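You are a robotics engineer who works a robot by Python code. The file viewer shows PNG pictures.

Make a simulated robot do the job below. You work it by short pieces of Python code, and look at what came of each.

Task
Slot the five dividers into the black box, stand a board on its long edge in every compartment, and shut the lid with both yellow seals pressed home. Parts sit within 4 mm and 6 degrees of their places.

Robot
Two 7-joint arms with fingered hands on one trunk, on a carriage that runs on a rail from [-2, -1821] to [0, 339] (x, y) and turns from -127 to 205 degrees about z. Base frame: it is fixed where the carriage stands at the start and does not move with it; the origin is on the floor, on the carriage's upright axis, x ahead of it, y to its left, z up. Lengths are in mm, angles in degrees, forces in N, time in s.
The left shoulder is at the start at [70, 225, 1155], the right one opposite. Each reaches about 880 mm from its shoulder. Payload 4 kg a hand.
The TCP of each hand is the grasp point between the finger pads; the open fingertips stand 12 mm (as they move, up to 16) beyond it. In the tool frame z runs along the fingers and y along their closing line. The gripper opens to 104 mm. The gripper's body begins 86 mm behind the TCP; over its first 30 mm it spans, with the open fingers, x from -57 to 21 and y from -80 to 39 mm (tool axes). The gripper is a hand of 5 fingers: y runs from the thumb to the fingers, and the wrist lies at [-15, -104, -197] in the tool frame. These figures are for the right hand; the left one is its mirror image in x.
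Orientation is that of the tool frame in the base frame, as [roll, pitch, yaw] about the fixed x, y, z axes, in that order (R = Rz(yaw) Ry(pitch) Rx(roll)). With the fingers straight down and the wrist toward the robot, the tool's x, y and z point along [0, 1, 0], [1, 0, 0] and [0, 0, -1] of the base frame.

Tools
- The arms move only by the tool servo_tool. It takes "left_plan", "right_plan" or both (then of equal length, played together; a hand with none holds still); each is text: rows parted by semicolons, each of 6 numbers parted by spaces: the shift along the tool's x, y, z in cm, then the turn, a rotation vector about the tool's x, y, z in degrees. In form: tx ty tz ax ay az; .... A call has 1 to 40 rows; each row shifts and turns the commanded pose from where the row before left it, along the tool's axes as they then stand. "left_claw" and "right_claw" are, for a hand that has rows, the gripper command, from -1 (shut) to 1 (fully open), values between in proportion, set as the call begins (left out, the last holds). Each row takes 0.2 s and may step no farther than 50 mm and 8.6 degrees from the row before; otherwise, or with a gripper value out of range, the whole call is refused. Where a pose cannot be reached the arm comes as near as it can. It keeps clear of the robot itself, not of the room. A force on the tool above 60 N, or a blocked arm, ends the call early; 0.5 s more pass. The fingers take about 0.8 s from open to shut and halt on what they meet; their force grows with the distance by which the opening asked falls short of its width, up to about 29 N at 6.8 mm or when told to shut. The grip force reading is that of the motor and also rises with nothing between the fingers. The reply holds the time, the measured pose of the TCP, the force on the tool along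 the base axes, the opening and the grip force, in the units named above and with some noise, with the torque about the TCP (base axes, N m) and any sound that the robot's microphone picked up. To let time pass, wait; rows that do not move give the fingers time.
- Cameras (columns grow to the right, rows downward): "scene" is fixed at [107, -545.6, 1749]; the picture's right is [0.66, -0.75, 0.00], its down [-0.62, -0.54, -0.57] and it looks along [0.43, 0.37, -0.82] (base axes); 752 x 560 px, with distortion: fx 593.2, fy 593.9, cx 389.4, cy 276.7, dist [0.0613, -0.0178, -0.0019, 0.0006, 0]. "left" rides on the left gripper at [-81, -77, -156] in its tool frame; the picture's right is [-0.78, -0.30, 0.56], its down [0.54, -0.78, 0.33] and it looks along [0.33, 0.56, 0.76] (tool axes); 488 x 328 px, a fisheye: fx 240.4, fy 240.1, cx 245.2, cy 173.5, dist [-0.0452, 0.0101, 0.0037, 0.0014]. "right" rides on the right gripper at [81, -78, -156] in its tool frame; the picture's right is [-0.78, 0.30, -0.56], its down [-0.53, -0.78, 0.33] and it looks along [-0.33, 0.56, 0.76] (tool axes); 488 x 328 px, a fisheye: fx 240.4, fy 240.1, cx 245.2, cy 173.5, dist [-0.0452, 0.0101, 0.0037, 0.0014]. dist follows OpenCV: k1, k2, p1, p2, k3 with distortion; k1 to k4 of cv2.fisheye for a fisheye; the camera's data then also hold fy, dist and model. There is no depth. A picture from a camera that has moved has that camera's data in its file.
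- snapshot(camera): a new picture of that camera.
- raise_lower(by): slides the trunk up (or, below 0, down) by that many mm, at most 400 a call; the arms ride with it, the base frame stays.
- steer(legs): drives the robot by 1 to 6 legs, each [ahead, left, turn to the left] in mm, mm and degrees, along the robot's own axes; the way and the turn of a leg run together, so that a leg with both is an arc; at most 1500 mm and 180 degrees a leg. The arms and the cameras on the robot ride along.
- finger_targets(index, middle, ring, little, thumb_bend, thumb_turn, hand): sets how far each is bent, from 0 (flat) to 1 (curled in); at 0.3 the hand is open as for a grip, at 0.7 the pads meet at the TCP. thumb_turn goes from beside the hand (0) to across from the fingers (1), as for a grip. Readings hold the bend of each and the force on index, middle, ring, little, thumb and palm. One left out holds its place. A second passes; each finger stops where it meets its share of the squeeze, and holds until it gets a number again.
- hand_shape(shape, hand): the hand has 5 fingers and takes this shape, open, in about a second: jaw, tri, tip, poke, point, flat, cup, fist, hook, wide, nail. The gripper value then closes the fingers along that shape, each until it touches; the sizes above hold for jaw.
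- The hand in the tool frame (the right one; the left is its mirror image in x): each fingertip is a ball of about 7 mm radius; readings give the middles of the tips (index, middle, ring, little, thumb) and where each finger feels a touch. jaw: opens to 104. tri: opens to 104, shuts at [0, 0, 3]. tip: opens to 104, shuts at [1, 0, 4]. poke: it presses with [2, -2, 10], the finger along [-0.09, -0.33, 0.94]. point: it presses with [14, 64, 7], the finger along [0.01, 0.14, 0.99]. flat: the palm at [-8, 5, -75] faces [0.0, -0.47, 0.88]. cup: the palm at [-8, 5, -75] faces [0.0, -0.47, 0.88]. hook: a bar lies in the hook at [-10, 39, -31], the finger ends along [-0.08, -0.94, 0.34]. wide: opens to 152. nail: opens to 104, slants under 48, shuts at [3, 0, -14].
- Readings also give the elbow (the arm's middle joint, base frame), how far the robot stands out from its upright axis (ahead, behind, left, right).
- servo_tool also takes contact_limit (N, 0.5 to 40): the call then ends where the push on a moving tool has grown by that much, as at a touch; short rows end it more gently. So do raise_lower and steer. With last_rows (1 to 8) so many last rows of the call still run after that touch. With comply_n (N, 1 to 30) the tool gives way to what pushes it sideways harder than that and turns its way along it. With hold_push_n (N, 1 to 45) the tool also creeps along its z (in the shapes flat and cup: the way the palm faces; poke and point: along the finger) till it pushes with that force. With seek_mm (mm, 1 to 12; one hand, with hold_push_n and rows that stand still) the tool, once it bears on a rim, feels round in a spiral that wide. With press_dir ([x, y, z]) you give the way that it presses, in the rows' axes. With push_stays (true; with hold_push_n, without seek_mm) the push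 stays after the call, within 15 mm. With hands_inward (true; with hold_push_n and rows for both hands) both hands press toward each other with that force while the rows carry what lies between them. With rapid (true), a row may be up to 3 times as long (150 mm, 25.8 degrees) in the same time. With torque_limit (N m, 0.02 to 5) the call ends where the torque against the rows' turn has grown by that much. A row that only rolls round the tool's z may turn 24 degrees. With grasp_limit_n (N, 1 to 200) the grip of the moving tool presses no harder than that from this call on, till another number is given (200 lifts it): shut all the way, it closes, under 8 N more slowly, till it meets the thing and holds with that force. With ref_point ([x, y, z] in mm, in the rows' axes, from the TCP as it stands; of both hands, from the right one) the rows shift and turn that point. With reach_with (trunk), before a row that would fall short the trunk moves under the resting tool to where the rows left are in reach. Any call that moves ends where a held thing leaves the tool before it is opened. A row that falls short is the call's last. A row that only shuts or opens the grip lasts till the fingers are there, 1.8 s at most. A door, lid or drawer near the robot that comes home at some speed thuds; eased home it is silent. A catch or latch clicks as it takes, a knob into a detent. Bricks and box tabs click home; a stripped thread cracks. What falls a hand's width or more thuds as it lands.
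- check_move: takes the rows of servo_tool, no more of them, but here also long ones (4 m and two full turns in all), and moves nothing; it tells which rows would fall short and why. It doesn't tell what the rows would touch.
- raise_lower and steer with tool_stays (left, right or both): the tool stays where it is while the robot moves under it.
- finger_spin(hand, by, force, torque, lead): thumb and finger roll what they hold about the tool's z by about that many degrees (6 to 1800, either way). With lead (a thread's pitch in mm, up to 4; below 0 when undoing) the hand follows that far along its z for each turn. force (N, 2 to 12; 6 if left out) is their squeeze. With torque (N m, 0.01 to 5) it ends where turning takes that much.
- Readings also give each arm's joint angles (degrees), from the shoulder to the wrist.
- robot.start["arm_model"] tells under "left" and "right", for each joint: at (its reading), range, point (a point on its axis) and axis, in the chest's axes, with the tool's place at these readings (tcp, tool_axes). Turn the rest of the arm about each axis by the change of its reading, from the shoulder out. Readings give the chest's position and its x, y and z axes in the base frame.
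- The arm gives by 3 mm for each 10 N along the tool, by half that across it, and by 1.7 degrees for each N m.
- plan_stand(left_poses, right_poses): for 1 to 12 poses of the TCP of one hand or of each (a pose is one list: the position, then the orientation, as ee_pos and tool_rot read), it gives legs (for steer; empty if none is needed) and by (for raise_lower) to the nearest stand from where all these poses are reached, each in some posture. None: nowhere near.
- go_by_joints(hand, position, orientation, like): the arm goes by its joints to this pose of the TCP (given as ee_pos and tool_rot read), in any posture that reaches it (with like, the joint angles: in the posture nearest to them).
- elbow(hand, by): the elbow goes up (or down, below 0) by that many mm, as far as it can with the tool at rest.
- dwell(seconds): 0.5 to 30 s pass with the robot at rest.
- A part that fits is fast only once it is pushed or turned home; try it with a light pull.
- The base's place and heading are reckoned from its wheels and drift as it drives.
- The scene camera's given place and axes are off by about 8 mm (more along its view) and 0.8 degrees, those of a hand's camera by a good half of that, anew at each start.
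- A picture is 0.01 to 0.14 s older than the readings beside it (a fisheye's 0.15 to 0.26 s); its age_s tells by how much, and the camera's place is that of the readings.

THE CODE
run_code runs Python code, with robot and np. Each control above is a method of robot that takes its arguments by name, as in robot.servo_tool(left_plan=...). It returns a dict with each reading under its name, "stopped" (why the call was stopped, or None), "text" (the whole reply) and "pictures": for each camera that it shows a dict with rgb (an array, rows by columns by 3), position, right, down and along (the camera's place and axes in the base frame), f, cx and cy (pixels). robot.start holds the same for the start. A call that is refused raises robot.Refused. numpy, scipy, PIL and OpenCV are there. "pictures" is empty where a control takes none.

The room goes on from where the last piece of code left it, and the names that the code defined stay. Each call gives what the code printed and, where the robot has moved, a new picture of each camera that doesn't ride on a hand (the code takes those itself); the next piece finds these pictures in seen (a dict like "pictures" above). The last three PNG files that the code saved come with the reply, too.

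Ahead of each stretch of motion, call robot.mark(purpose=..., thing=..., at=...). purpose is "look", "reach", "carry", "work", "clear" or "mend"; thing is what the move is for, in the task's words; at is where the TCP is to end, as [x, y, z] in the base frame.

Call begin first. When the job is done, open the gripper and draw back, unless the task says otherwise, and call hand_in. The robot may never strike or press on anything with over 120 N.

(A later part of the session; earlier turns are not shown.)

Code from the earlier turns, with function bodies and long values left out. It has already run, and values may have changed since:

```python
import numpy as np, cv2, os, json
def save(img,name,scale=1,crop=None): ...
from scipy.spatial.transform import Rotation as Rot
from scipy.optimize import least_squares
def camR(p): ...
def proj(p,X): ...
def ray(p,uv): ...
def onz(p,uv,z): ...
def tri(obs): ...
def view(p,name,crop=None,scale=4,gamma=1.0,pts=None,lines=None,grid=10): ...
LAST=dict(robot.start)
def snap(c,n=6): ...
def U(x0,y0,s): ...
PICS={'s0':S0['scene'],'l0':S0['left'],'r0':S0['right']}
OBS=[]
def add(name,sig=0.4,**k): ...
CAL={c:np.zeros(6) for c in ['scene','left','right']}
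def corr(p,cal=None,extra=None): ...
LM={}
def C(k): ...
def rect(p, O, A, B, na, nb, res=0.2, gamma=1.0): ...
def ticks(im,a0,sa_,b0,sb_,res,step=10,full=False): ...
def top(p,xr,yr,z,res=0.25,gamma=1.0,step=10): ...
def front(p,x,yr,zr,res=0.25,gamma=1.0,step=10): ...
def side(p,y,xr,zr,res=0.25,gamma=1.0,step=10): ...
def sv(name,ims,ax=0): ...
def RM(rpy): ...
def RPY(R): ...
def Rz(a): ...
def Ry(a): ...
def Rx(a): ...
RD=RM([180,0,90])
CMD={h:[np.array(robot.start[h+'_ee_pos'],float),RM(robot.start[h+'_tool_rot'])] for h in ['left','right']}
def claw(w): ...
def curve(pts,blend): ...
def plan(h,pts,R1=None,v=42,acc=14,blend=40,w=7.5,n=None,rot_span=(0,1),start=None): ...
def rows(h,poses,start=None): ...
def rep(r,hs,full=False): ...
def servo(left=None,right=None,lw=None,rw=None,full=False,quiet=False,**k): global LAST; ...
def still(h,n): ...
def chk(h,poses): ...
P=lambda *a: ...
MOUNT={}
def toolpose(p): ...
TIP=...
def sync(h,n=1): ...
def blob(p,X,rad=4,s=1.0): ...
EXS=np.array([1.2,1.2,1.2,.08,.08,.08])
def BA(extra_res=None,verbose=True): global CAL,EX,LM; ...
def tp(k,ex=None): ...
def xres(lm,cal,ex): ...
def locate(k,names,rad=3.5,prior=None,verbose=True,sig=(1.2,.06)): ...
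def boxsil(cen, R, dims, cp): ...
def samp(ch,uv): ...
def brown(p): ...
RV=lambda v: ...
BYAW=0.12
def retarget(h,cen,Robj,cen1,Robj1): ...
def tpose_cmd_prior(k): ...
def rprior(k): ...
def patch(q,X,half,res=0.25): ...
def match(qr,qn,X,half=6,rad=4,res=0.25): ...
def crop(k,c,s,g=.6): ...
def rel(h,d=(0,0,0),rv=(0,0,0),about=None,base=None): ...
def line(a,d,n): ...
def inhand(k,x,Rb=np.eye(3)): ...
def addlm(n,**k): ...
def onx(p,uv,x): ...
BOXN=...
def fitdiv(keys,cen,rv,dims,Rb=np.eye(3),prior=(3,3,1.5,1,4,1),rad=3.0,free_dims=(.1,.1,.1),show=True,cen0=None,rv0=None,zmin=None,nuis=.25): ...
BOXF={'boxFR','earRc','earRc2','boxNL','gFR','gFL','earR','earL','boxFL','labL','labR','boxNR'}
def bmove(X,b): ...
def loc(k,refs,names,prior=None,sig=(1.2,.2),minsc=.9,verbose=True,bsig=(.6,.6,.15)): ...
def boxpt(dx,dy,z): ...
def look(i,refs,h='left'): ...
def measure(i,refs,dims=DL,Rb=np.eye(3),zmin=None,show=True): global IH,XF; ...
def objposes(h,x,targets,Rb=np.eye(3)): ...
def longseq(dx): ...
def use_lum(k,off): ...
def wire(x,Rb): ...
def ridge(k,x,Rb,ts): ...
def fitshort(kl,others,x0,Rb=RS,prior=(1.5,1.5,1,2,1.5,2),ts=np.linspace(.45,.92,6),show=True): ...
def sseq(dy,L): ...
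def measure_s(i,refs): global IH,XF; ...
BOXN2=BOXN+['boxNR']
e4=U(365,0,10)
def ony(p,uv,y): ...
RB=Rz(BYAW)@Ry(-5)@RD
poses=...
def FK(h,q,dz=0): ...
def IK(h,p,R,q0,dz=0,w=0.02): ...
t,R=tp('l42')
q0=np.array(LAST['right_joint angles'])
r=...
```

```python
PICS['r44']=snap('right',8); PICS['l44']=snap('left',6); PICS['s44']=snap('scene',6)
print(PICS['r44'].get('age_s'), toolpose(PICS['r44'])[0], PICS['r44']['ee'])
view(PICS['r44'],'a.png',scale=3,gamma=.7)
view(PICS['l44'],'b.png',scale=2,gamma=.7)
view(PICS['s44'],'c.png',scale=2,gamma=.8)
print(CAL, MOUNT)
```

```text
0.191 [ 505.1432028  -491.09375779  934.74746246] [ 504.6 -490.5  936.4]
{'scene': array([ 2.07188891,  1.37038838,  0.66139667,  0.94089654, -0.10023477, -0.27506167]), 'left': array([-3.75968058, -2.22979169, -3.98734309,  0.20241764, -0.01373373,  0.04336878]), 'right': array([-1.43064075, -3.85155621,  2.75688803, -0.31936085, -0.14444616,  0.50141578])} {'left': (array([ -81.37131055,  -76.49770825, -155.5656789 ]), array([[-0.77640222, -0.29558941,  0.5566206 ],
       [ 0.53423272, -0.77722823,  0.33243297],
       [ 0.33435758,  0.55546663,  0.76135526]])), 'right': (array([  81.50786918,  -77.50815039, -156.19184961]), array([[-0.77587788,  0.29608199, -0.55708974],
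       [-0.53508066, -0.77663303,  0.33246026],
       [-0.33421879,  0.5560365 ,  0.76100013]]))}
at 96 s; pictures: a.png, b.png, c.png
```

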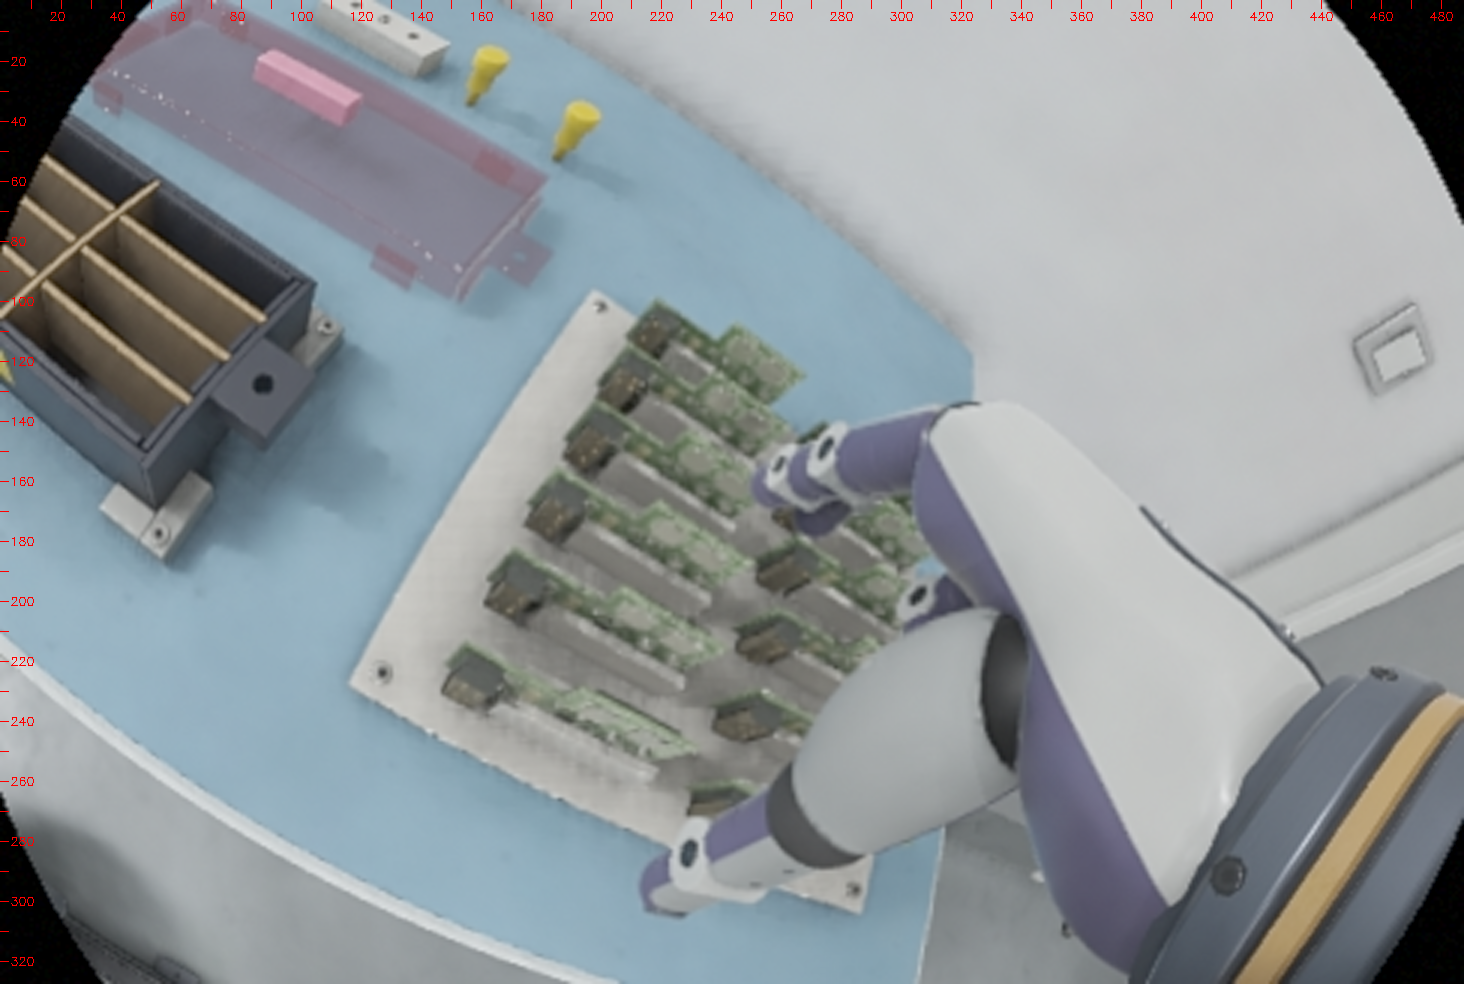

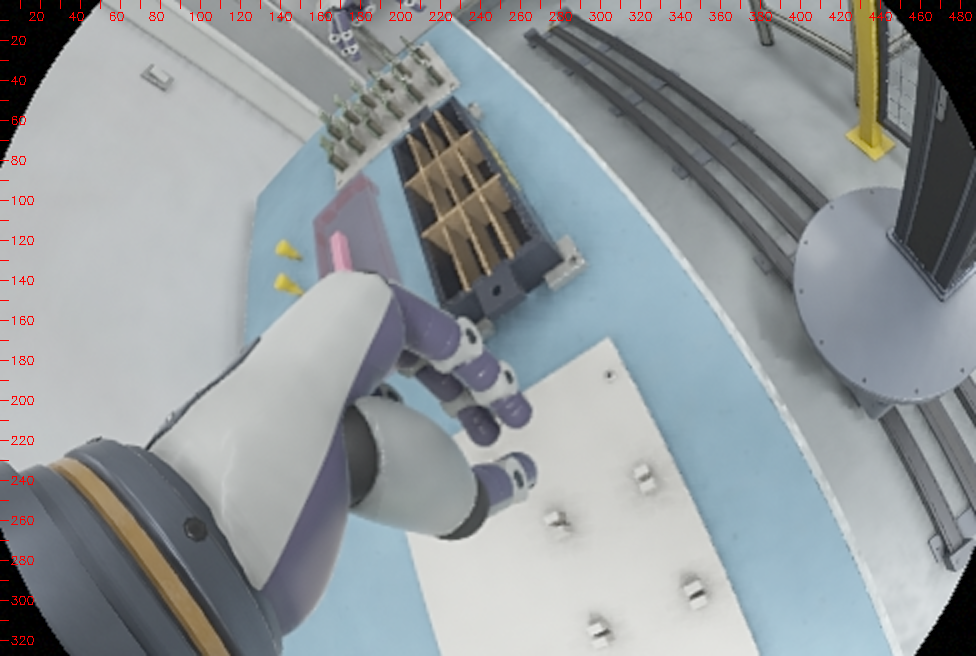

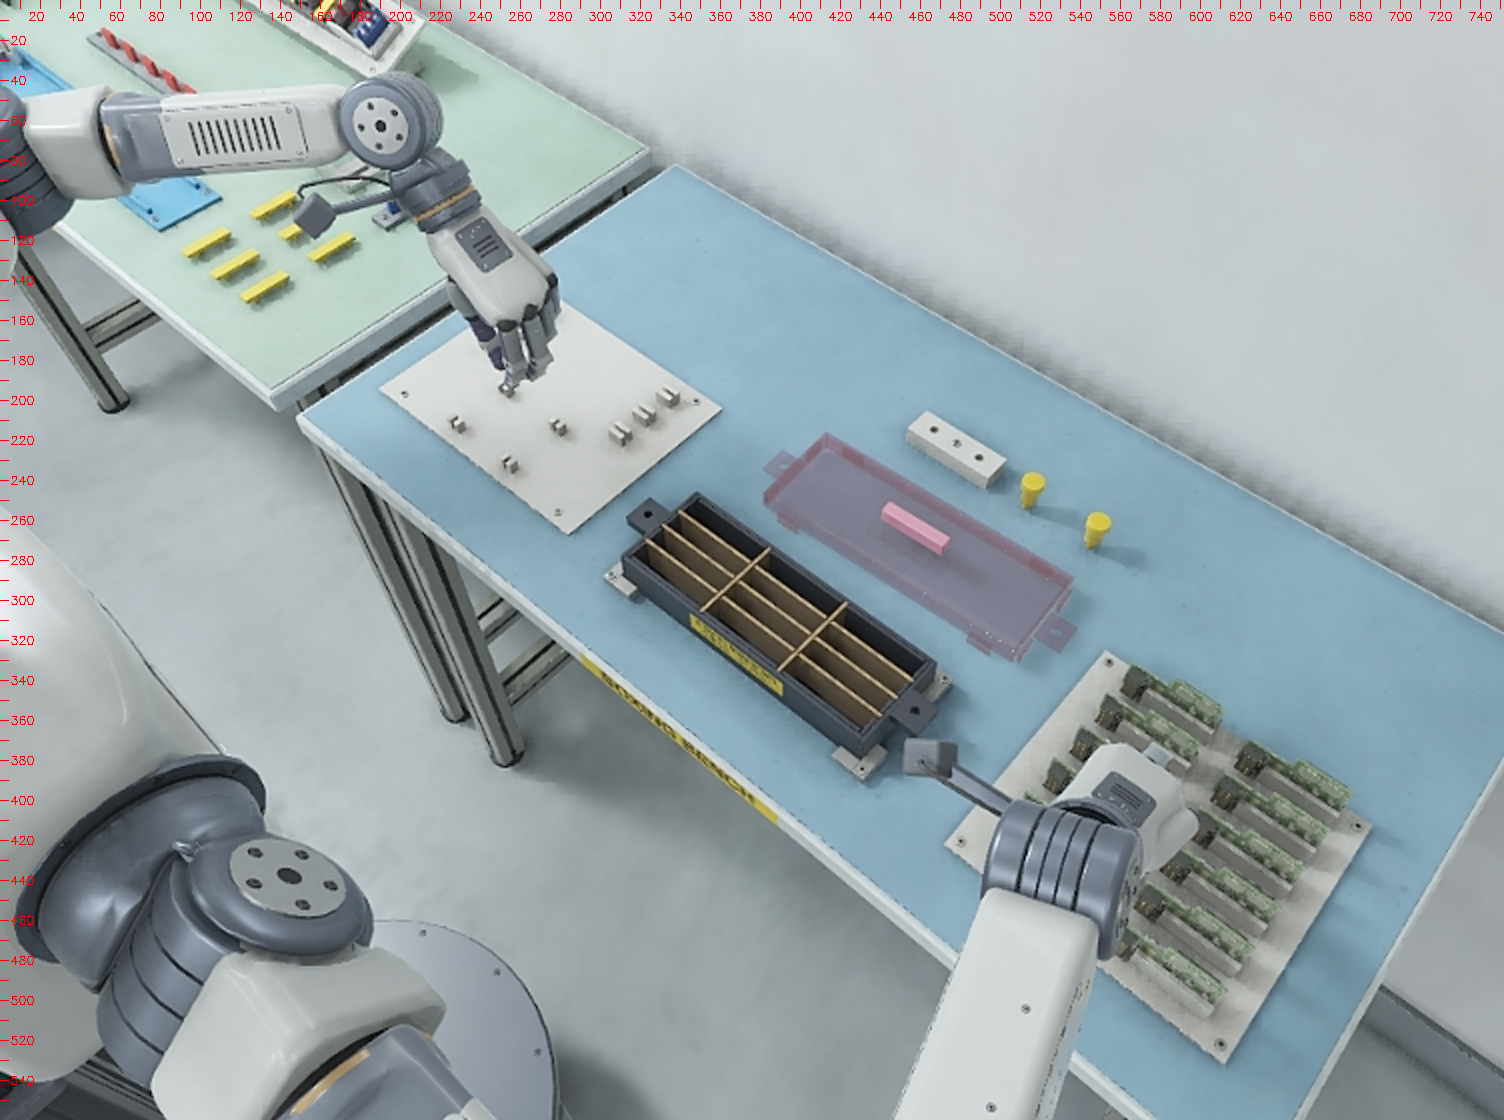

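```python
print({k:v.round(1).tolist() for k,v in LM.items()})
print(BOXN,BOXN2,BOXF,EXS)
p=corr(PICS['r44'])
nm=[n for n in LM]
uv=proj(p,[LM[n] for n in nm])
print([(n,u.round(1).tolist()) for n,u in zip(nm,uv) if 0<u[0]<488 and 0<u[1]<328])
view(p,'a.png',crop=(30,0,220,130),scale=8,gamma=.7,pts=[LM[n] for n in nm])
view(p,'b.png',crop=(30,140,300,320),scale=6,gamma=.9,pts=[LM[n] for n in nm])
print(TIP if 'TIP' in globals() else None)
print({k:v for k,v in LAST.items() if k.startswith('right')})
```

```text
{'L1tr': [610.4, 65.3, 860.9], 'L2tr': [645.5, 65.2, 860.9], 'L3tr': [680.1, 65.0, 860.7], 'S2tf': [587.7, 163.4, 860.8], 'bFL': [712.5, -410.7, 823.9], 'bNL': [488.3, -411.3, 824.0], 'bcFL': [722.4, -401.5, 821.9], 'bcNL': [478.3, -402.3, 821.9], 'boxFL': [590.5, -19.0, 860.8], 'boxFR': [590.5, -304.7, 860.8], 'dNL': [501.5, 322.3, 824.0], 'dNR': [501.7, 85.3, 824.0], 'dcFR': [710.3, 59.7, 821.9], 'dcNL': [489.1, 349.4, 821.9], 'dcNR': [489.6, 58.1, 821.8], 'earL': [539.2, -4.1, 861.6], 'earR': [540.1, -319.3, 861.6], 'h1': [820.3, -132.7, 838.5], 'h2': [820.5, -188.6, 838.5], 'hm': [820.5, -160.9, 839.2], 'kFR': [597.6, -312.9, 830.7], 'kNL': [481.7, -11.3, 830.7], 'kNR': [482.2, -312.4, 830.7], 'lidL': [690.0, -43.0, 827.6], 'lidR': [705.9, -358.8, 827.6], 'seal1': [813.1, -254.2, 860.4], 'seal2': [812.6, -327.0, 860.4], 'L1tl': [609.8, 342.0, 860.8], 'S2tn': [495.4, 163.4, 860.7], 'kFL': [598.5, -10.9, 830.8], 'boxNL': [488.8, -20.1, 860.8], 'boxNR': [489.4, -304.6, 860.8], 'earRc': [555.2, -332.4, 861.6], 'earRc2': [523.7, -332.4, 861.6], 'gFR': [585.0, -207.8, 860.8], 'gFL': [585.0, -116.0, 860.8], 'kNRc': [476.2, -318.0, 828.0], 'hdR': [705.4, -235.0, 861.4], 'hdL': [702.4, -165.6, 860.6], 'lidFR': [756.0, -341.5, 843.8], 'blkFR': [836.9, -211.1, 837.5], 'blkFL':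 [836.7, -110.8, 837.6], 'labL': [489.0, -106.1, 853.7], 'labR': [489.0, -216.4, 832.4], 'kNRe': [487.0, -283.6, 828.5], 'kNLe': [476.2, -38.9, 828.5]}
['kNR', 'kNL', 'bNL', 'bFL', 'h1', 'h2', 'boxFR', 'earRc', 'earRc2', 'boxNL', 'bcNL', 'bcFL', 'seal1', 'seal2', 'gFR', 'dcNR', 'earR', 'earL', 'boxFL', 'kFL', 'dNR', 'hdR', 'hdL', 'lidFR', 'blkFR', 'blkFL', 'labL', 'labR', 'kNRc', 'kNRe', 'kNLe'] ['kNR', 'kNL', 'bNL', 'bFL', 'h1', 'h2', 'boxFR', 'earRc', 'earRc2', 'boxNL', 'bcNL', 'bcFL', 'seal1', 'seal2', 'gFR', 'dcNR', 'earR', 'earL', 'boxFL', 'kFL', 'dNR', 'hdR', 'hdL', 'lidFR', 'blkFR', 'blkFL', 'labL', 'labR', 'kNRc', 'kNRe', 'kNLe', 'boxNR'] {'earR', 'gFR', 'earRc', 'boxNL', 'labR', 'gFL', 'boxNR', 'earL', 'boxFL', 'boxFR', 'labL', 'earRc2'} [1.2  1.2  1.2  0.08 0.08 0.08]
[('bFL', [198.1, 101.6]), ('bNL', [124.9, 222.9]), ('bcFL', [195.5, 96.0]), ('bcNL', [113.7, 226.7]), ('boxFR', [102.7, 92.5]), ('earR', [85.0, 126.0]), ('h1', [117.1, 0.5]), ('h2', [136.1, 11.1]), ('hm', [126.7, 5.4]), ('kFR', [107.4, 107.9]), ('kNR', [50.8, 176.1]), ('lidL', [41.4, 9.8]), ('lidR', [171.4, 84.5]), ('seal1', [162.8, 17.7]), ('seal2', [192.8, 36.7]), ('boxNR', [46.2, 153.8]), ('earRc', [101.9, 123.0]), ('earRc2', [84.9, 143.3]), ('gFR', [49.8, 59.8]), ('gFL', [14.4, 34.3]), ('kNRc', [51.8, 184.2]), ('hdR', [119.2, 31.2]), ('hdL', [89.3, 15.3]), ('lidFR', [181.0, 58.7]), ('blkFR', [148.6, 14.0]), ('labR', [2.5, 126.3]), ('kNRe', [36.1, 159.5])]
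[('l1', 'l1', [-8, 17.2, 3.9], (254.85714285714286, 200.0), 0.8), ('l1', 'l1', [9, 17.8, 4.5], (239.57142857142856, 209.14285714285714), 0.8), ('s1', 'l1', [-8, 17.2, 3.9], (281.8, 169.6), 0.6), ('s1', 'l1', [-0.2, -17.9, 2.7], (265.6, 177.4), 0.6), ('l0', 'l0', [-6, 58, 3.3], (238.85714285714286, 164.14285714285714), 0.8), ('l0', 'l0', [11.3, 58.9, 4.4], (225.71428571428572, 174.14285714285714), 0.8), ('l0', 'l0', [27.6, 60.1, 0.1], (210.28571428571428, 181.0), 0.8), ('s0', 'l0', [-6, 58, 3.3], (298.8571428571429, 160.0), 0.7), ('s0', 'l0', [-0.2, -58.7, 1.5], (239.28571428571428, 199.0), 0.7)]
{'right_ee_pos': [504.6, -490.5, 936.4], 'right_tool_rot': [174.9, 0.1, 90.1], 'right_contact_force': [0.5, 0.2, -0.5], 'right_ft_torque': [0.0, 0.01, -0.01], 'right_grip_width': 101.8, 'right_grasp_force': 0.1, 'right_shape': 'tri', 'right_bend': [0.31, 0.3, 0.95, 0.96, 0.3, 0.97], 'right_finger forces': [0.0, 0.0, 0.1, 0.1, 0.0, 0.0], 'right_fingertips': [[8.7, 58.2, 2.8], [-8.4, 59.0, 4.5], [-25.4, -8.0, -55.4], [-36.3, -8.6, -62.1], [0.1, -61.2, 2.1]], 'right_joint angles': [39.3, 95.0, -46.5, 107.9, 77.1, -41.7, 21.6], 'right_elbow': [70.5, -563.4, 1166.2], 'right_mean force': [0.07, 0.19, 0.07]}
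at 96 s; pictures: a.png, b.png
```

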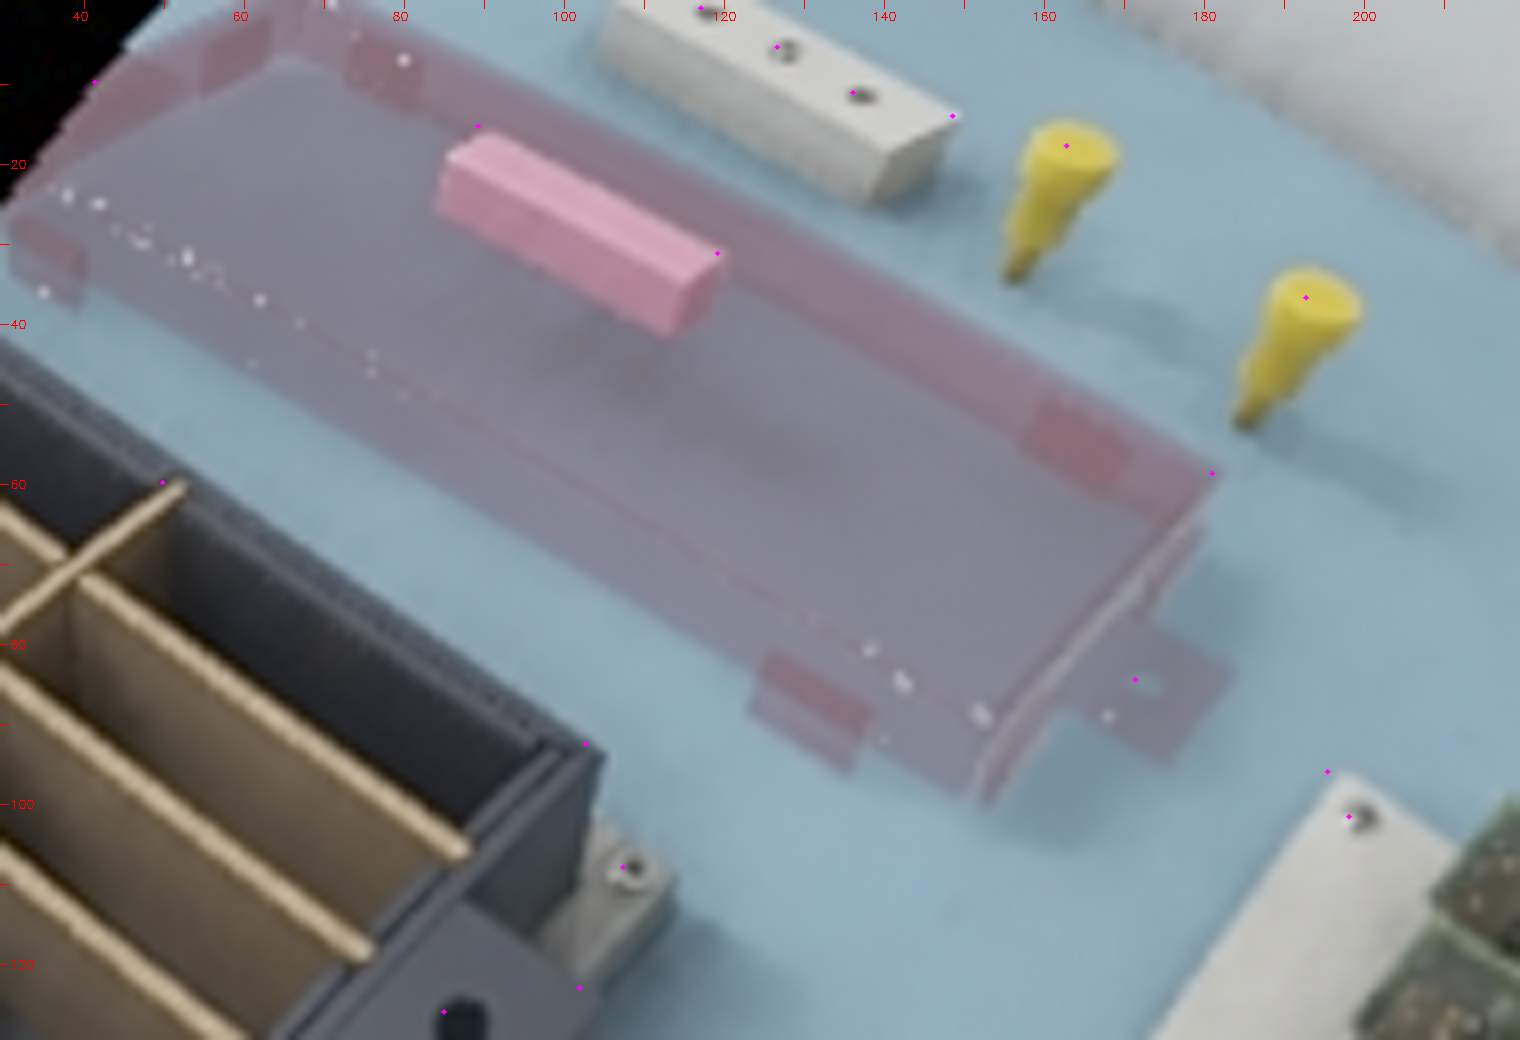

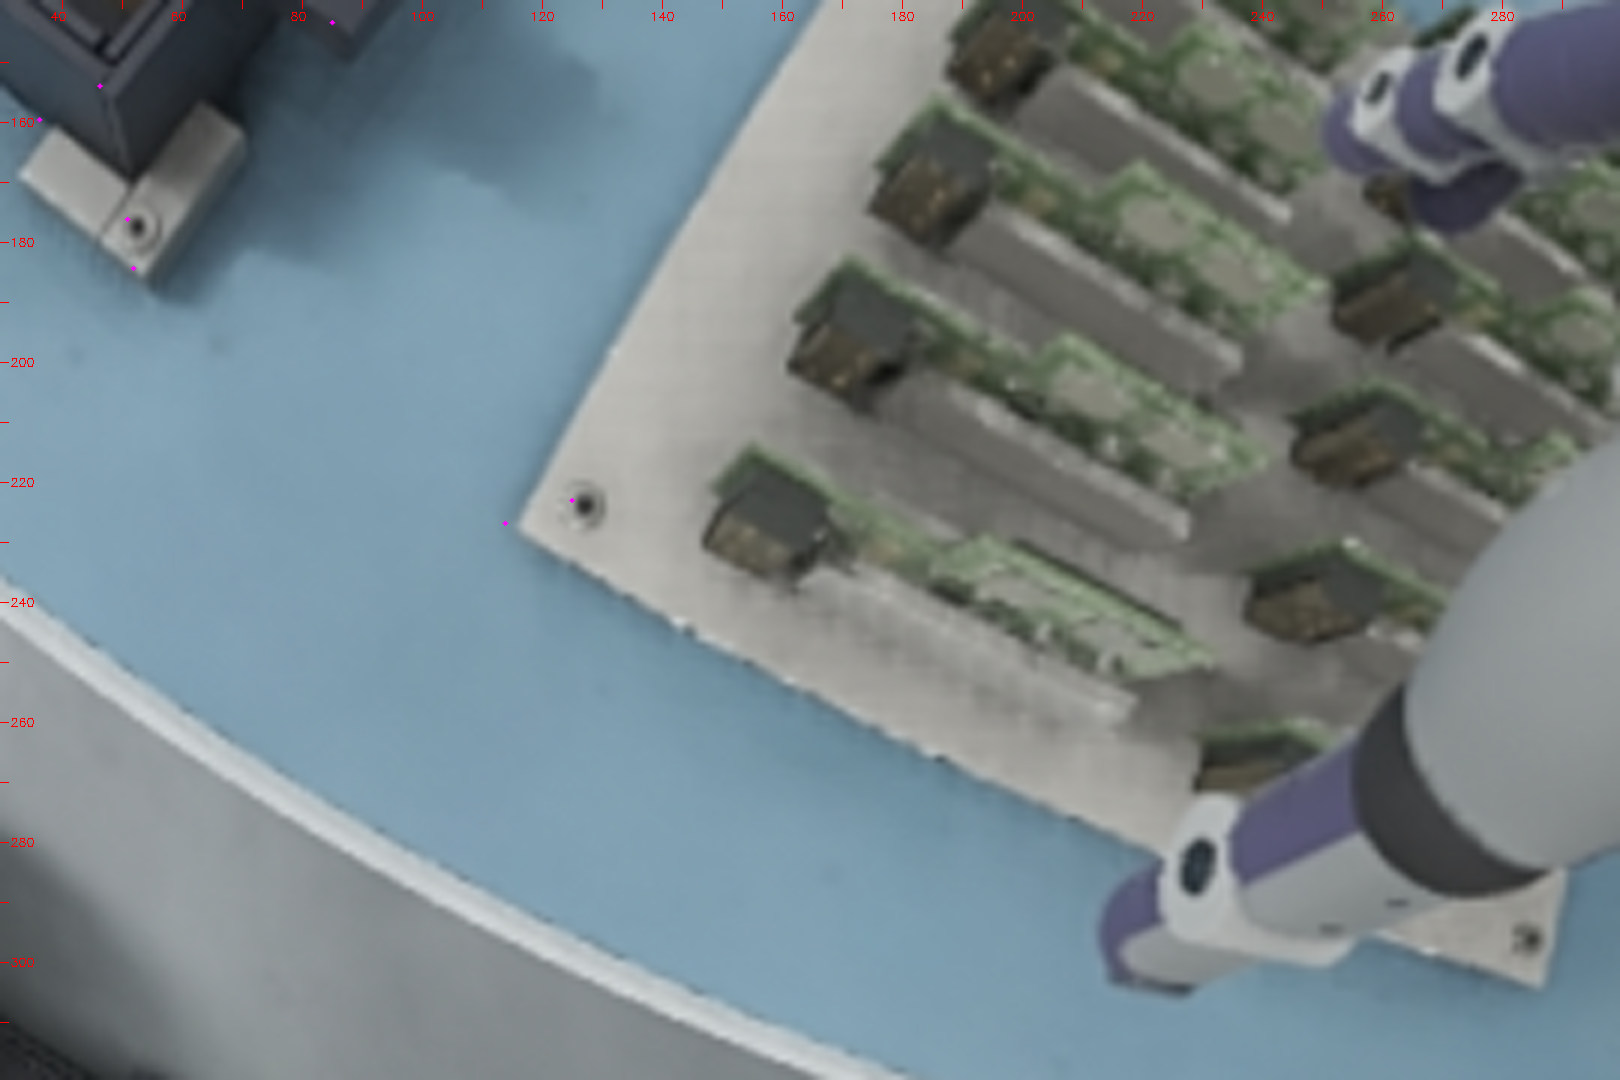

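```python
def circ(p,X,r,n=24):
    X=np.array(X,float); d=X-p['position']; d/=np.linalg.norm(d); a=np.cross(d,[0,0,1.]); a/=np.linalg.norm(a); b=np.cross(d,a)
    return [X+r*(np.cos(t)*a+np.sin(t)*b) for t in np.linspace(0,2*np.pi,n)]
def tipsview(k,name,tips,cr,s=8,g=.7,r=7):
    t,R=tp(k); p=C(k)
    view(p,name,crop=cr,scale=s,gamma=g,lines=[circ(p,t+R@np.array(x),r) for x in tips],pts=[t+R@np.array(x) for x in tips])
tips44=np.array(LAST['right_fingertips'])
tipsview('r44','a.png',tips44[[0,1,4]],(200,130,310,320),s=6)
import copy
SAVE=(copy.deepcopy(CAL),copy.deepcopy(LM),copy.deepcopy(EX),list(OBS),list(TIP))
print(sorted({o[0] for o in OBS}))
print([(o[1],o[2].tolist()) for o in OBS if o[0]=='r0'])
view(C('r0'),'b.png',scale=3,gamma=.7)
```

```text
['l0', 'l1', 'l2', 'l3', 'l4', 'r0', 's0', 's1']
[('earL', [63.75, 64.08333333333333]), ('earR', [194.75, 152.25]), ('h1', [180.58333333333334, 38.083333333333336]), ('hm', [189.25, 43.583333333333336]), ('h2', [197.58333333333334, 49.25]), ('bFL', [250.25, 126.91666666666667]), ('bNL', [217.25, 207.75]), ('dNR', [26.75, 69.75]), ('dcFR', [98.08333333333333, 26.75]), ('dcNR', [29.25, 79.91666666666667]), ('seal1', [220.41666666666666, 59.083333333333336]), ('seal2', [243.41666666666666, 75.91666666666667]), ('boxFL', [86.41666666666667, 53.416666666666664]), ('boxFR', [198.91666666666666, 128.41666666666666]), ('kNL', [46.75, 95.75]), ('kNR', [171.75, 181.91666666666666]), ('kFR', [198.08333333333334, 135.75]), ('lidL', [122.08333333333333, 46.416666666666664]), ('lidR', [233.25, 115.25]), ('bcFL', [248.08333333333334, 122.25]), ('bcNL', [210.91666666666666, 210.41666666666666]), ('L3tr', [90.08333333333333, 19.25]), ('L2tr', [79.58333333333333, 24.75]), ('L1tr', [68.08333333333333, 32.083333333333336]), ('boxNL', [50.25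, 84.91666666666667]), ('earRc', [204.08333333333334, 150.08333333333334])]
at 96 s; pictures: a.png, b.png
```

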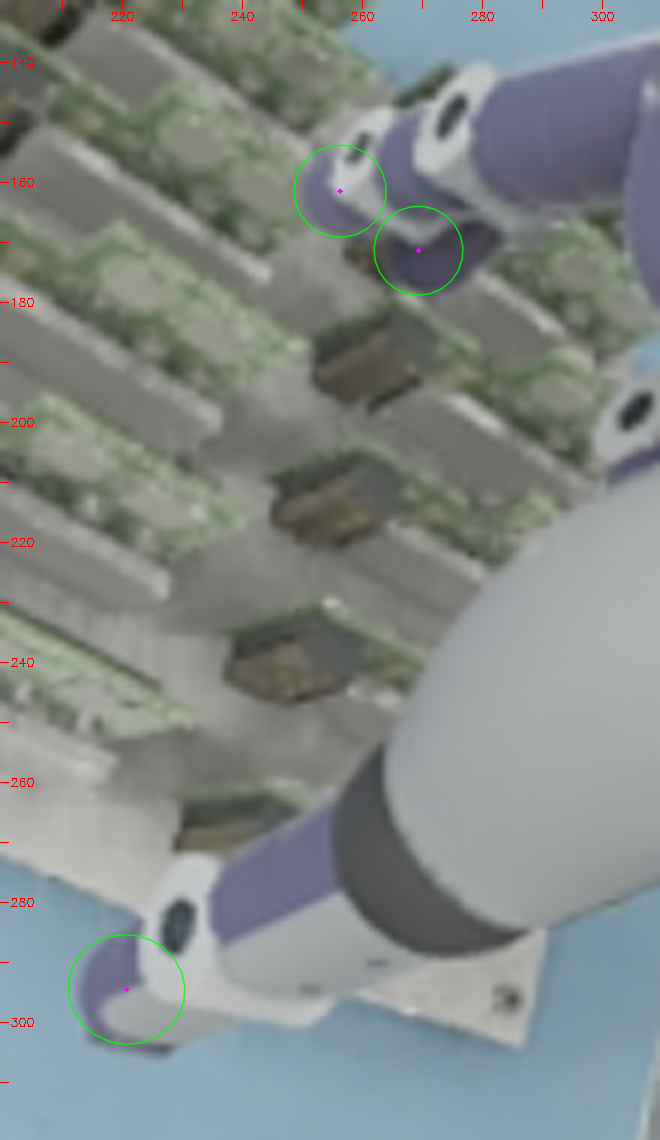

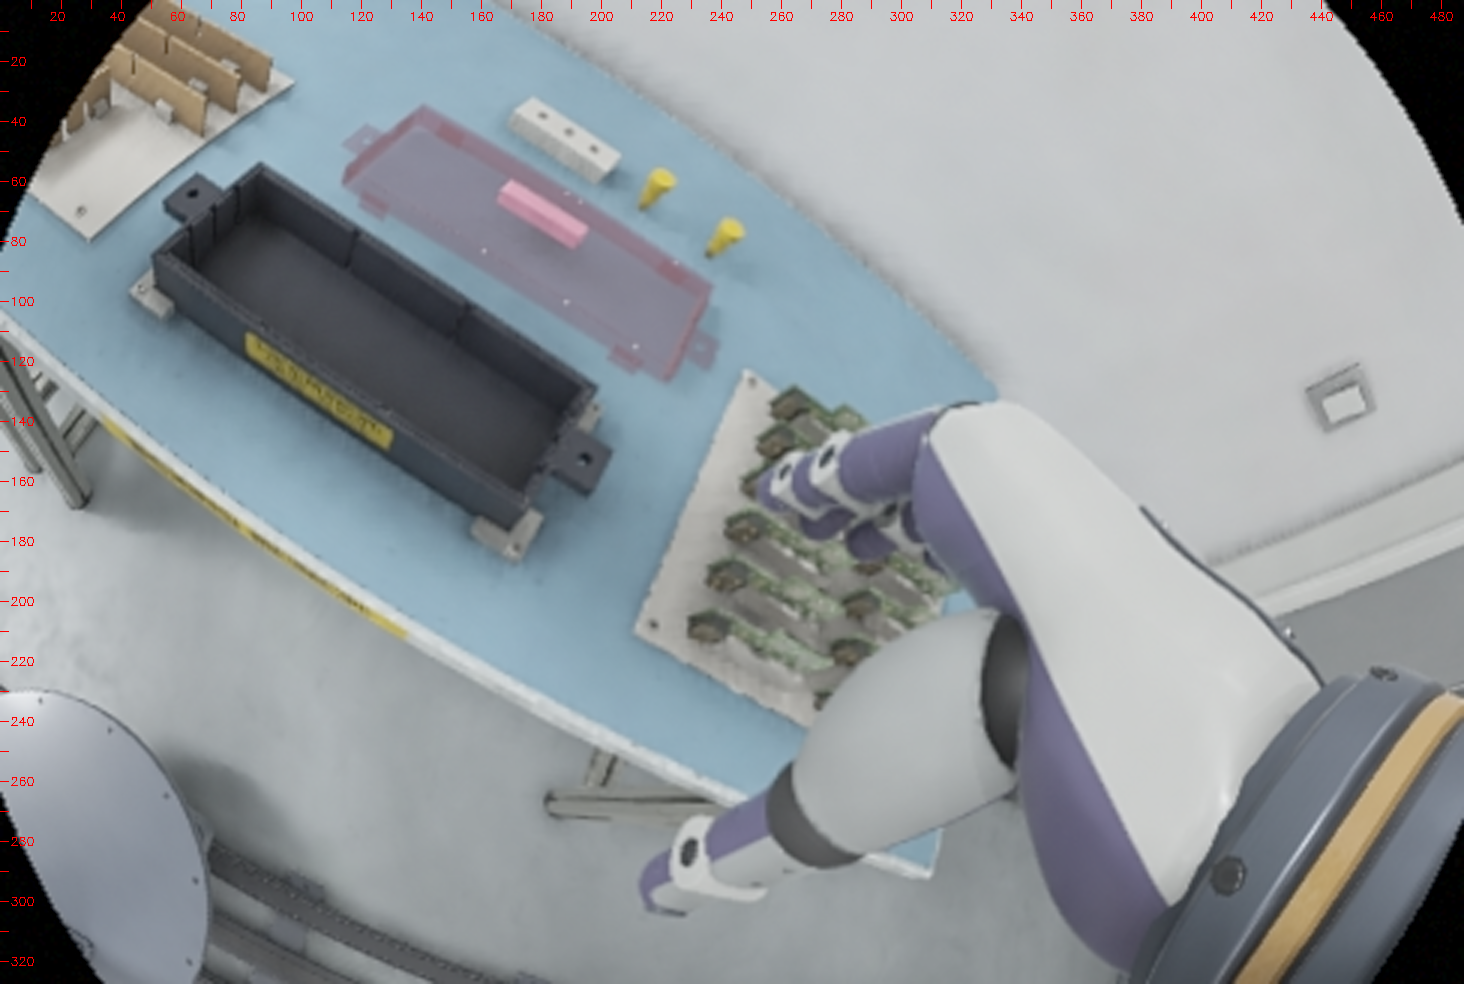

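```python
def blob(k,uv,r=2.2,dark=True,it=5):
    im=PICS[k]['rgb'].astype(float).mean(2); u,v=uv
    for _ in range(it):
        x0,y0=int(round(u)),int(round(v)); n=int(r+2)
        Y,X=np.mgrid[y0-n:y0+n+1,x0-n:x0+n+1]; w=np.exp(-((X-u)**2+(Y-v)**2)/(2*(r*.7)**2))
        a=im[y0-n:y0+n+1,x0-n:x0+n+1]; ring=np.percentile(a[w>.1],70)
        s=np.clip((ring-a) if dark else (a-ring),0,None)**2*w
        u,v=(s*X).sum()/s.sum(),(s*Y).sum()/s.sum()
    return np.array([u,v])
pk={'h2':(137.2,11.4),'kFR':(108.4,107.8),'bFL':(199.8,101.8),'kNR':(52.4,177.4),'bNL':(126.9,223.75),'bNR':(284.25,296.1)}
for n,uv in pk.items(): print(n,uv,blob('r44',uv).round(2))
print(blob('s44',(610,522)),blob('s44',(678.5,412.5)),blob('s0',(610,522)),blob('s0',(678.5,412.5)))
for n,uv in pk.items(): add(n,.3,r44=blob('r44',uv))
add('seal1',.5,r44=(163.4,17.8)); add('seal2',.5,r44=(193.8,36.6)); add('bcFL',.6,r44=(197.4,95.7)); add('bcNL',.6,r44=(115.4,227.75)); add('lidR',.5,r44=(172.8,84.9)); add('hm',.5,r44=(127.7,5.8))
add('bNR',.3,s44=blob('s44',(610,522)))
TIP+= [('r44','r44',tips44[0].tolist(),(257.3,161.2),.5),('r44','r44',tips44[1].tolist(),(270.8,171.3),.5),('r44','r44',tips44[4].tolist(),(221.9,294.6),.5)]
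def xres2(lm,cal,ex):
    return np.r_[xres(lm,cal,ex),(lm['bNR'][2]-lm['bNL'][2])/.3]
LM['bNR']=onz(C('s44'),blob('s44',(610,522)),824)
LM['bNR']=np.array(LM['bNR']).ravel()
BA(xres2,verbose=False)
print({k:(LM[k]-SAVE[1][k]).round(1).tolist() for k in ['bNL','bFL','kNR','earR','earL','seal1','lidR','kNL']},LM['bNR'])
print(tp('r44')[0],tp('r44')[0]-CMD['right'][0])
```

```text
h2 (137.2, 11.4) [137.28  11.57]
kFR (108.4, 107.8) [108.58 108.68]
bFL (199.8, 101.8) [200.27 101.79]
kNR (52.4, 177.4) [ 52.51 177.4 ]
bNL (126.9, 223.75) [127.15 223.8 ]
bNR (284.25, 296.1) [284.67 296.11]
[610.09327325 521.47206641] [678.54986954 412.42327326] [610.10676961 521.47567752] [678.5527978 412.4264388]
scene [ 1.53  0.77 -0.23  0.9  -0.07 -0.26] [2.92 3.12 2.49 0.16 0.15 0.12]
left [-3.86 -2.24 -4.09  0.21  0.02  0.05] [0.72 0.66 1.53 0.13 0.14 0.12]
right [-2.14 -3.68  3.16 -0.29 -0.24  0.6 ] [0.64 0.75 1.09 0.16 0.15 0.11]
l0 [-0.03  0.27 -0.21  0.02  0.01  0.  ]
r0 [ 0.39 -0.68  0.45 -0.04  0.   -0.01]
l1 [-0.25 -1.13  0.13 -0.02  0.01 -0.05]
l2 [-0.66  0.33  0.8  -0.    0.01 -0.01]
l3 [ 0.14  1.09 -1.48  0.02  0.    0.04]
l4 [ 0.35 -0.94  0.87 -0.02 -0.03  0.  ]
r44 [ 0.02  1.18 -0.69  0.07  0.01 -0.02]
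dcNR [489.5  58.1 822. ] [1.  1.  1.7] [('l4', -0.7, -0.3)]
cost 29.298571126858427 377
{'bNL': [-0.2, -0.2, 0.3], 'bFL': [0.0, -0.5, 0.2], 'kNR': [-0.1, -0.5, -0.4], 'earR': [-0.2, -0.3, -0.0], 'earL': [0.0, -0.0, -0.0], 'seal1': [-0.6, -0.1, 0.3], 'lidR': [-0.2, -0.3, -0.0], 'kNL': [0.0, 0.1, -0.3]} [ 488.52174609 -644.20056734  824.32056771]
[ 505.10920311 -489.75895273  933.94018294] [ 0.90920311  0.74104727 -1.05981706]
at 96 s; pictures: none, as the robot has not moved
```

```python
def boardwire(x,y0,z0=822.2,R=np.eye(3)):
    # y0 = y of connector end ; PCB mid-plane x
    o=np.array([x,y0,z0])
    out=[(0,0,0),(0,0,34.3),(0,-37,34.3),(0,-37,50.3),(0,-82.5,50.3),(0,-82.5,0),(0,0,0)]
    return [[o+R@np.array(a) for a in out]]
p=C('r44')
L=sum([boardwire(504.2+40*i,-431) for i in range(6)],[])
view(p,'a.png',crop=(135,90,275,270),scale=7,gamma=.9,lines=L)
sv('b.png',[front(p,x,(-525,-420),(815,885),res=.12,gamma=.9) for x in (504.2,544.2)])
sv('c.png',[top(p,(490,720),(-525,-420),z,res=.22,gamma=.9) for z in (872.5,856.5)],1)
```

```text
at 96 s; pictures: a.png, b.png, c.png
```

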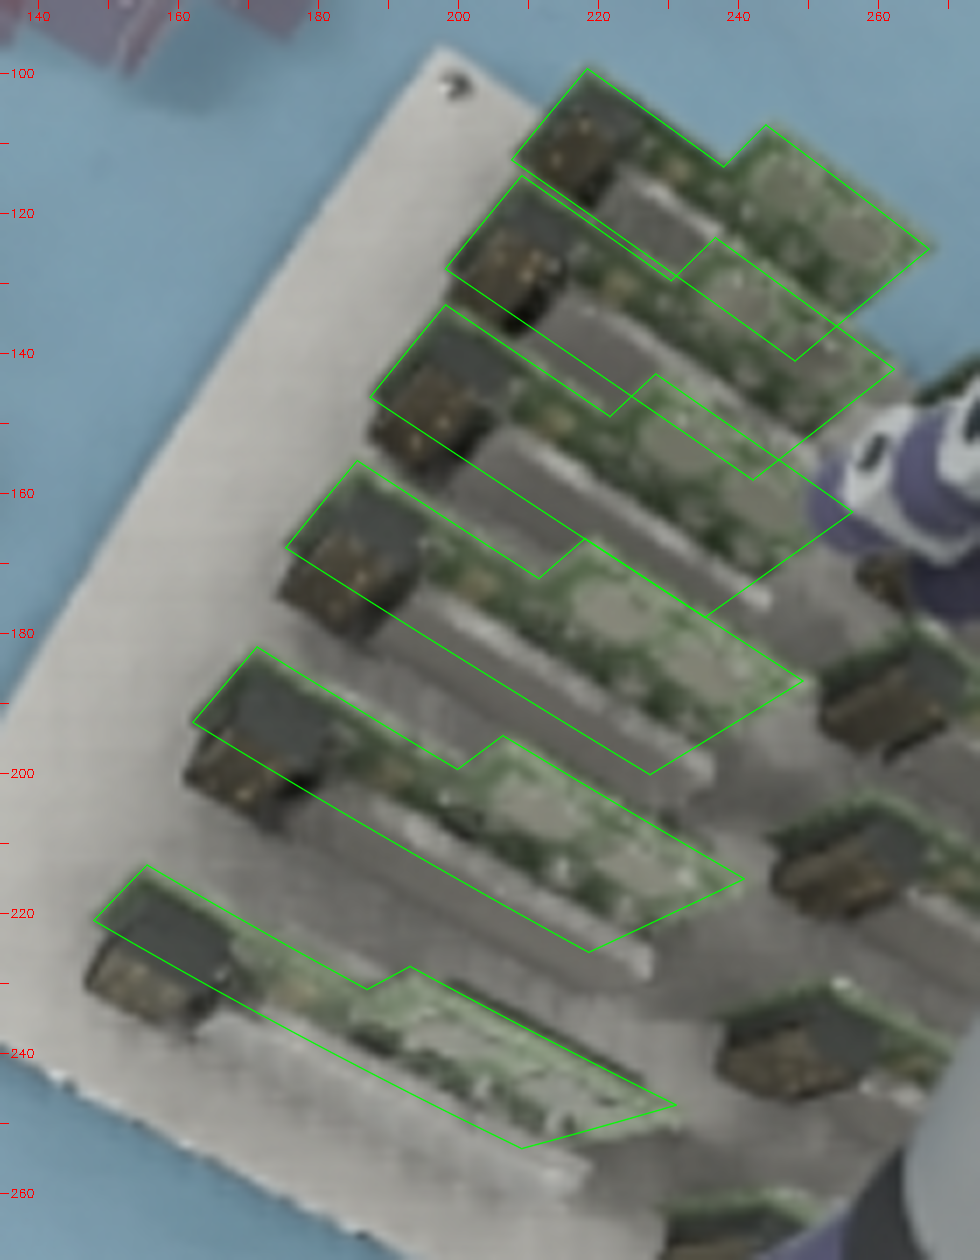

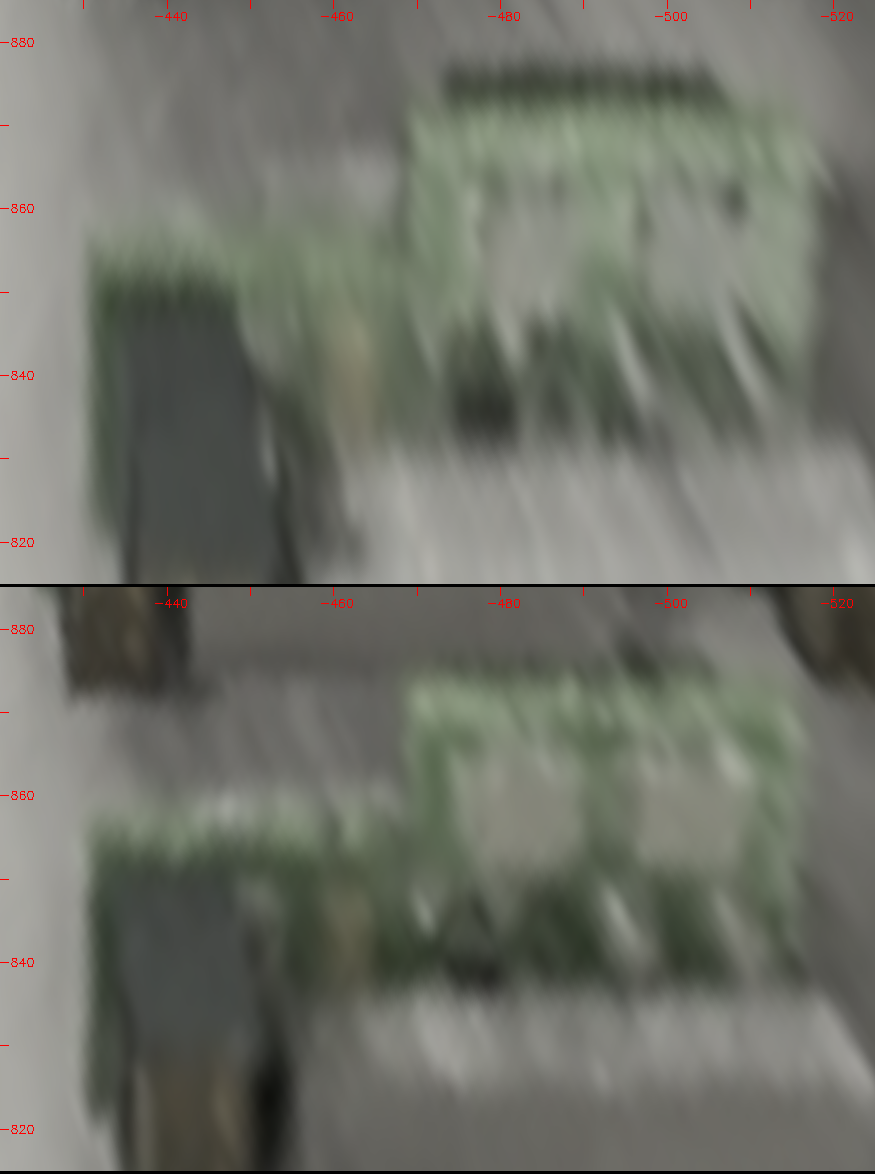

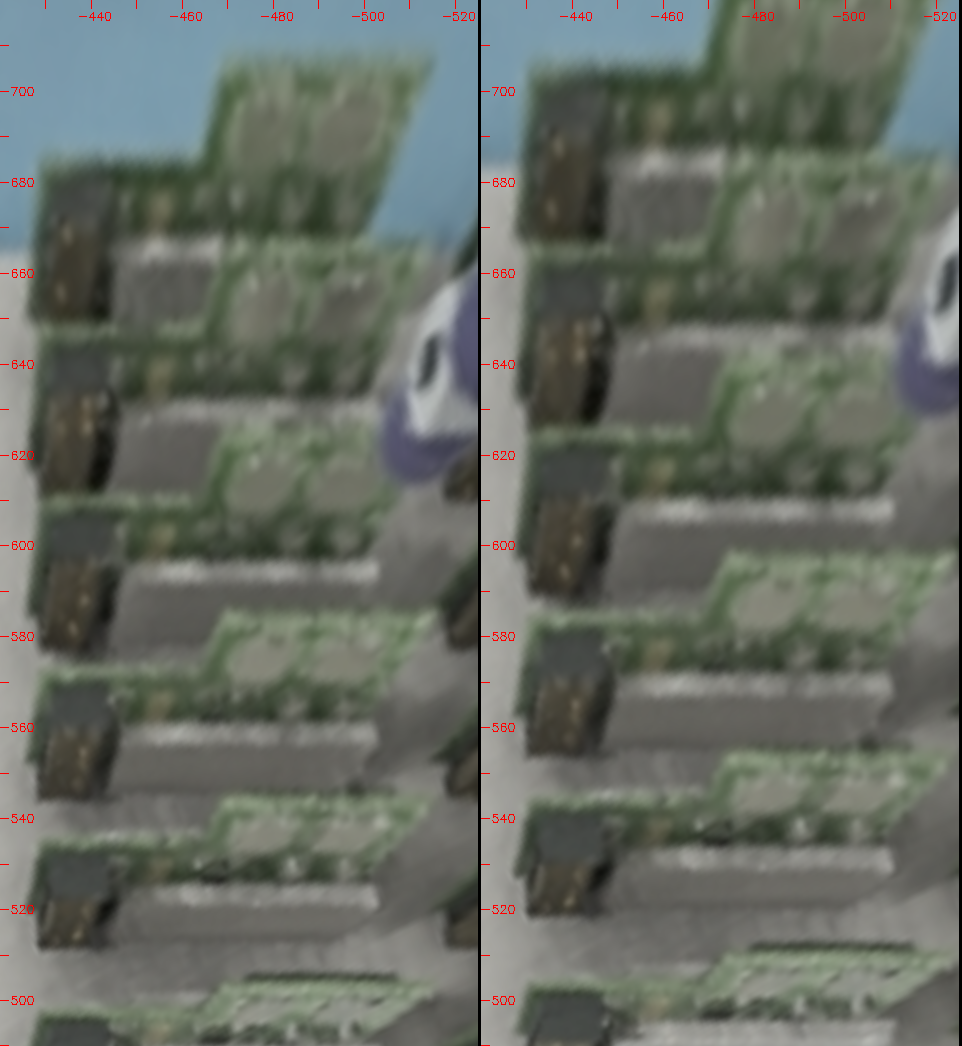

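```python
for k in ['r0','r44','s0','l44','l34','l41']: print(k,C(k)['position'].round(0))
ims=[]
for k in ['r44','r0','s0']:
    ims.append(top(C(k),(485,600),(-530,-420),872.5,res=.22,gamma=.9))
sv('a.png',ims,1)
view(C('r44'),'b.png',crop=(140,185,250,265),scale=13,gamma=.9)
view(C('s0'),'c.png',crop=(485,385,625,525),scale=9,gamma=.9)
```

```text
r0 [ 309. -270. 1213.]
r44 [ 418. -406. 1081.]
s0 [ 107. -547. 1749.]
l44 [ 452.  229. 1121.]
l34 [ 448. -119. 1055.]
l41 [ 461.  -25. 1045.]
at 96 s; pictures: a.png, b.png, c.png
```

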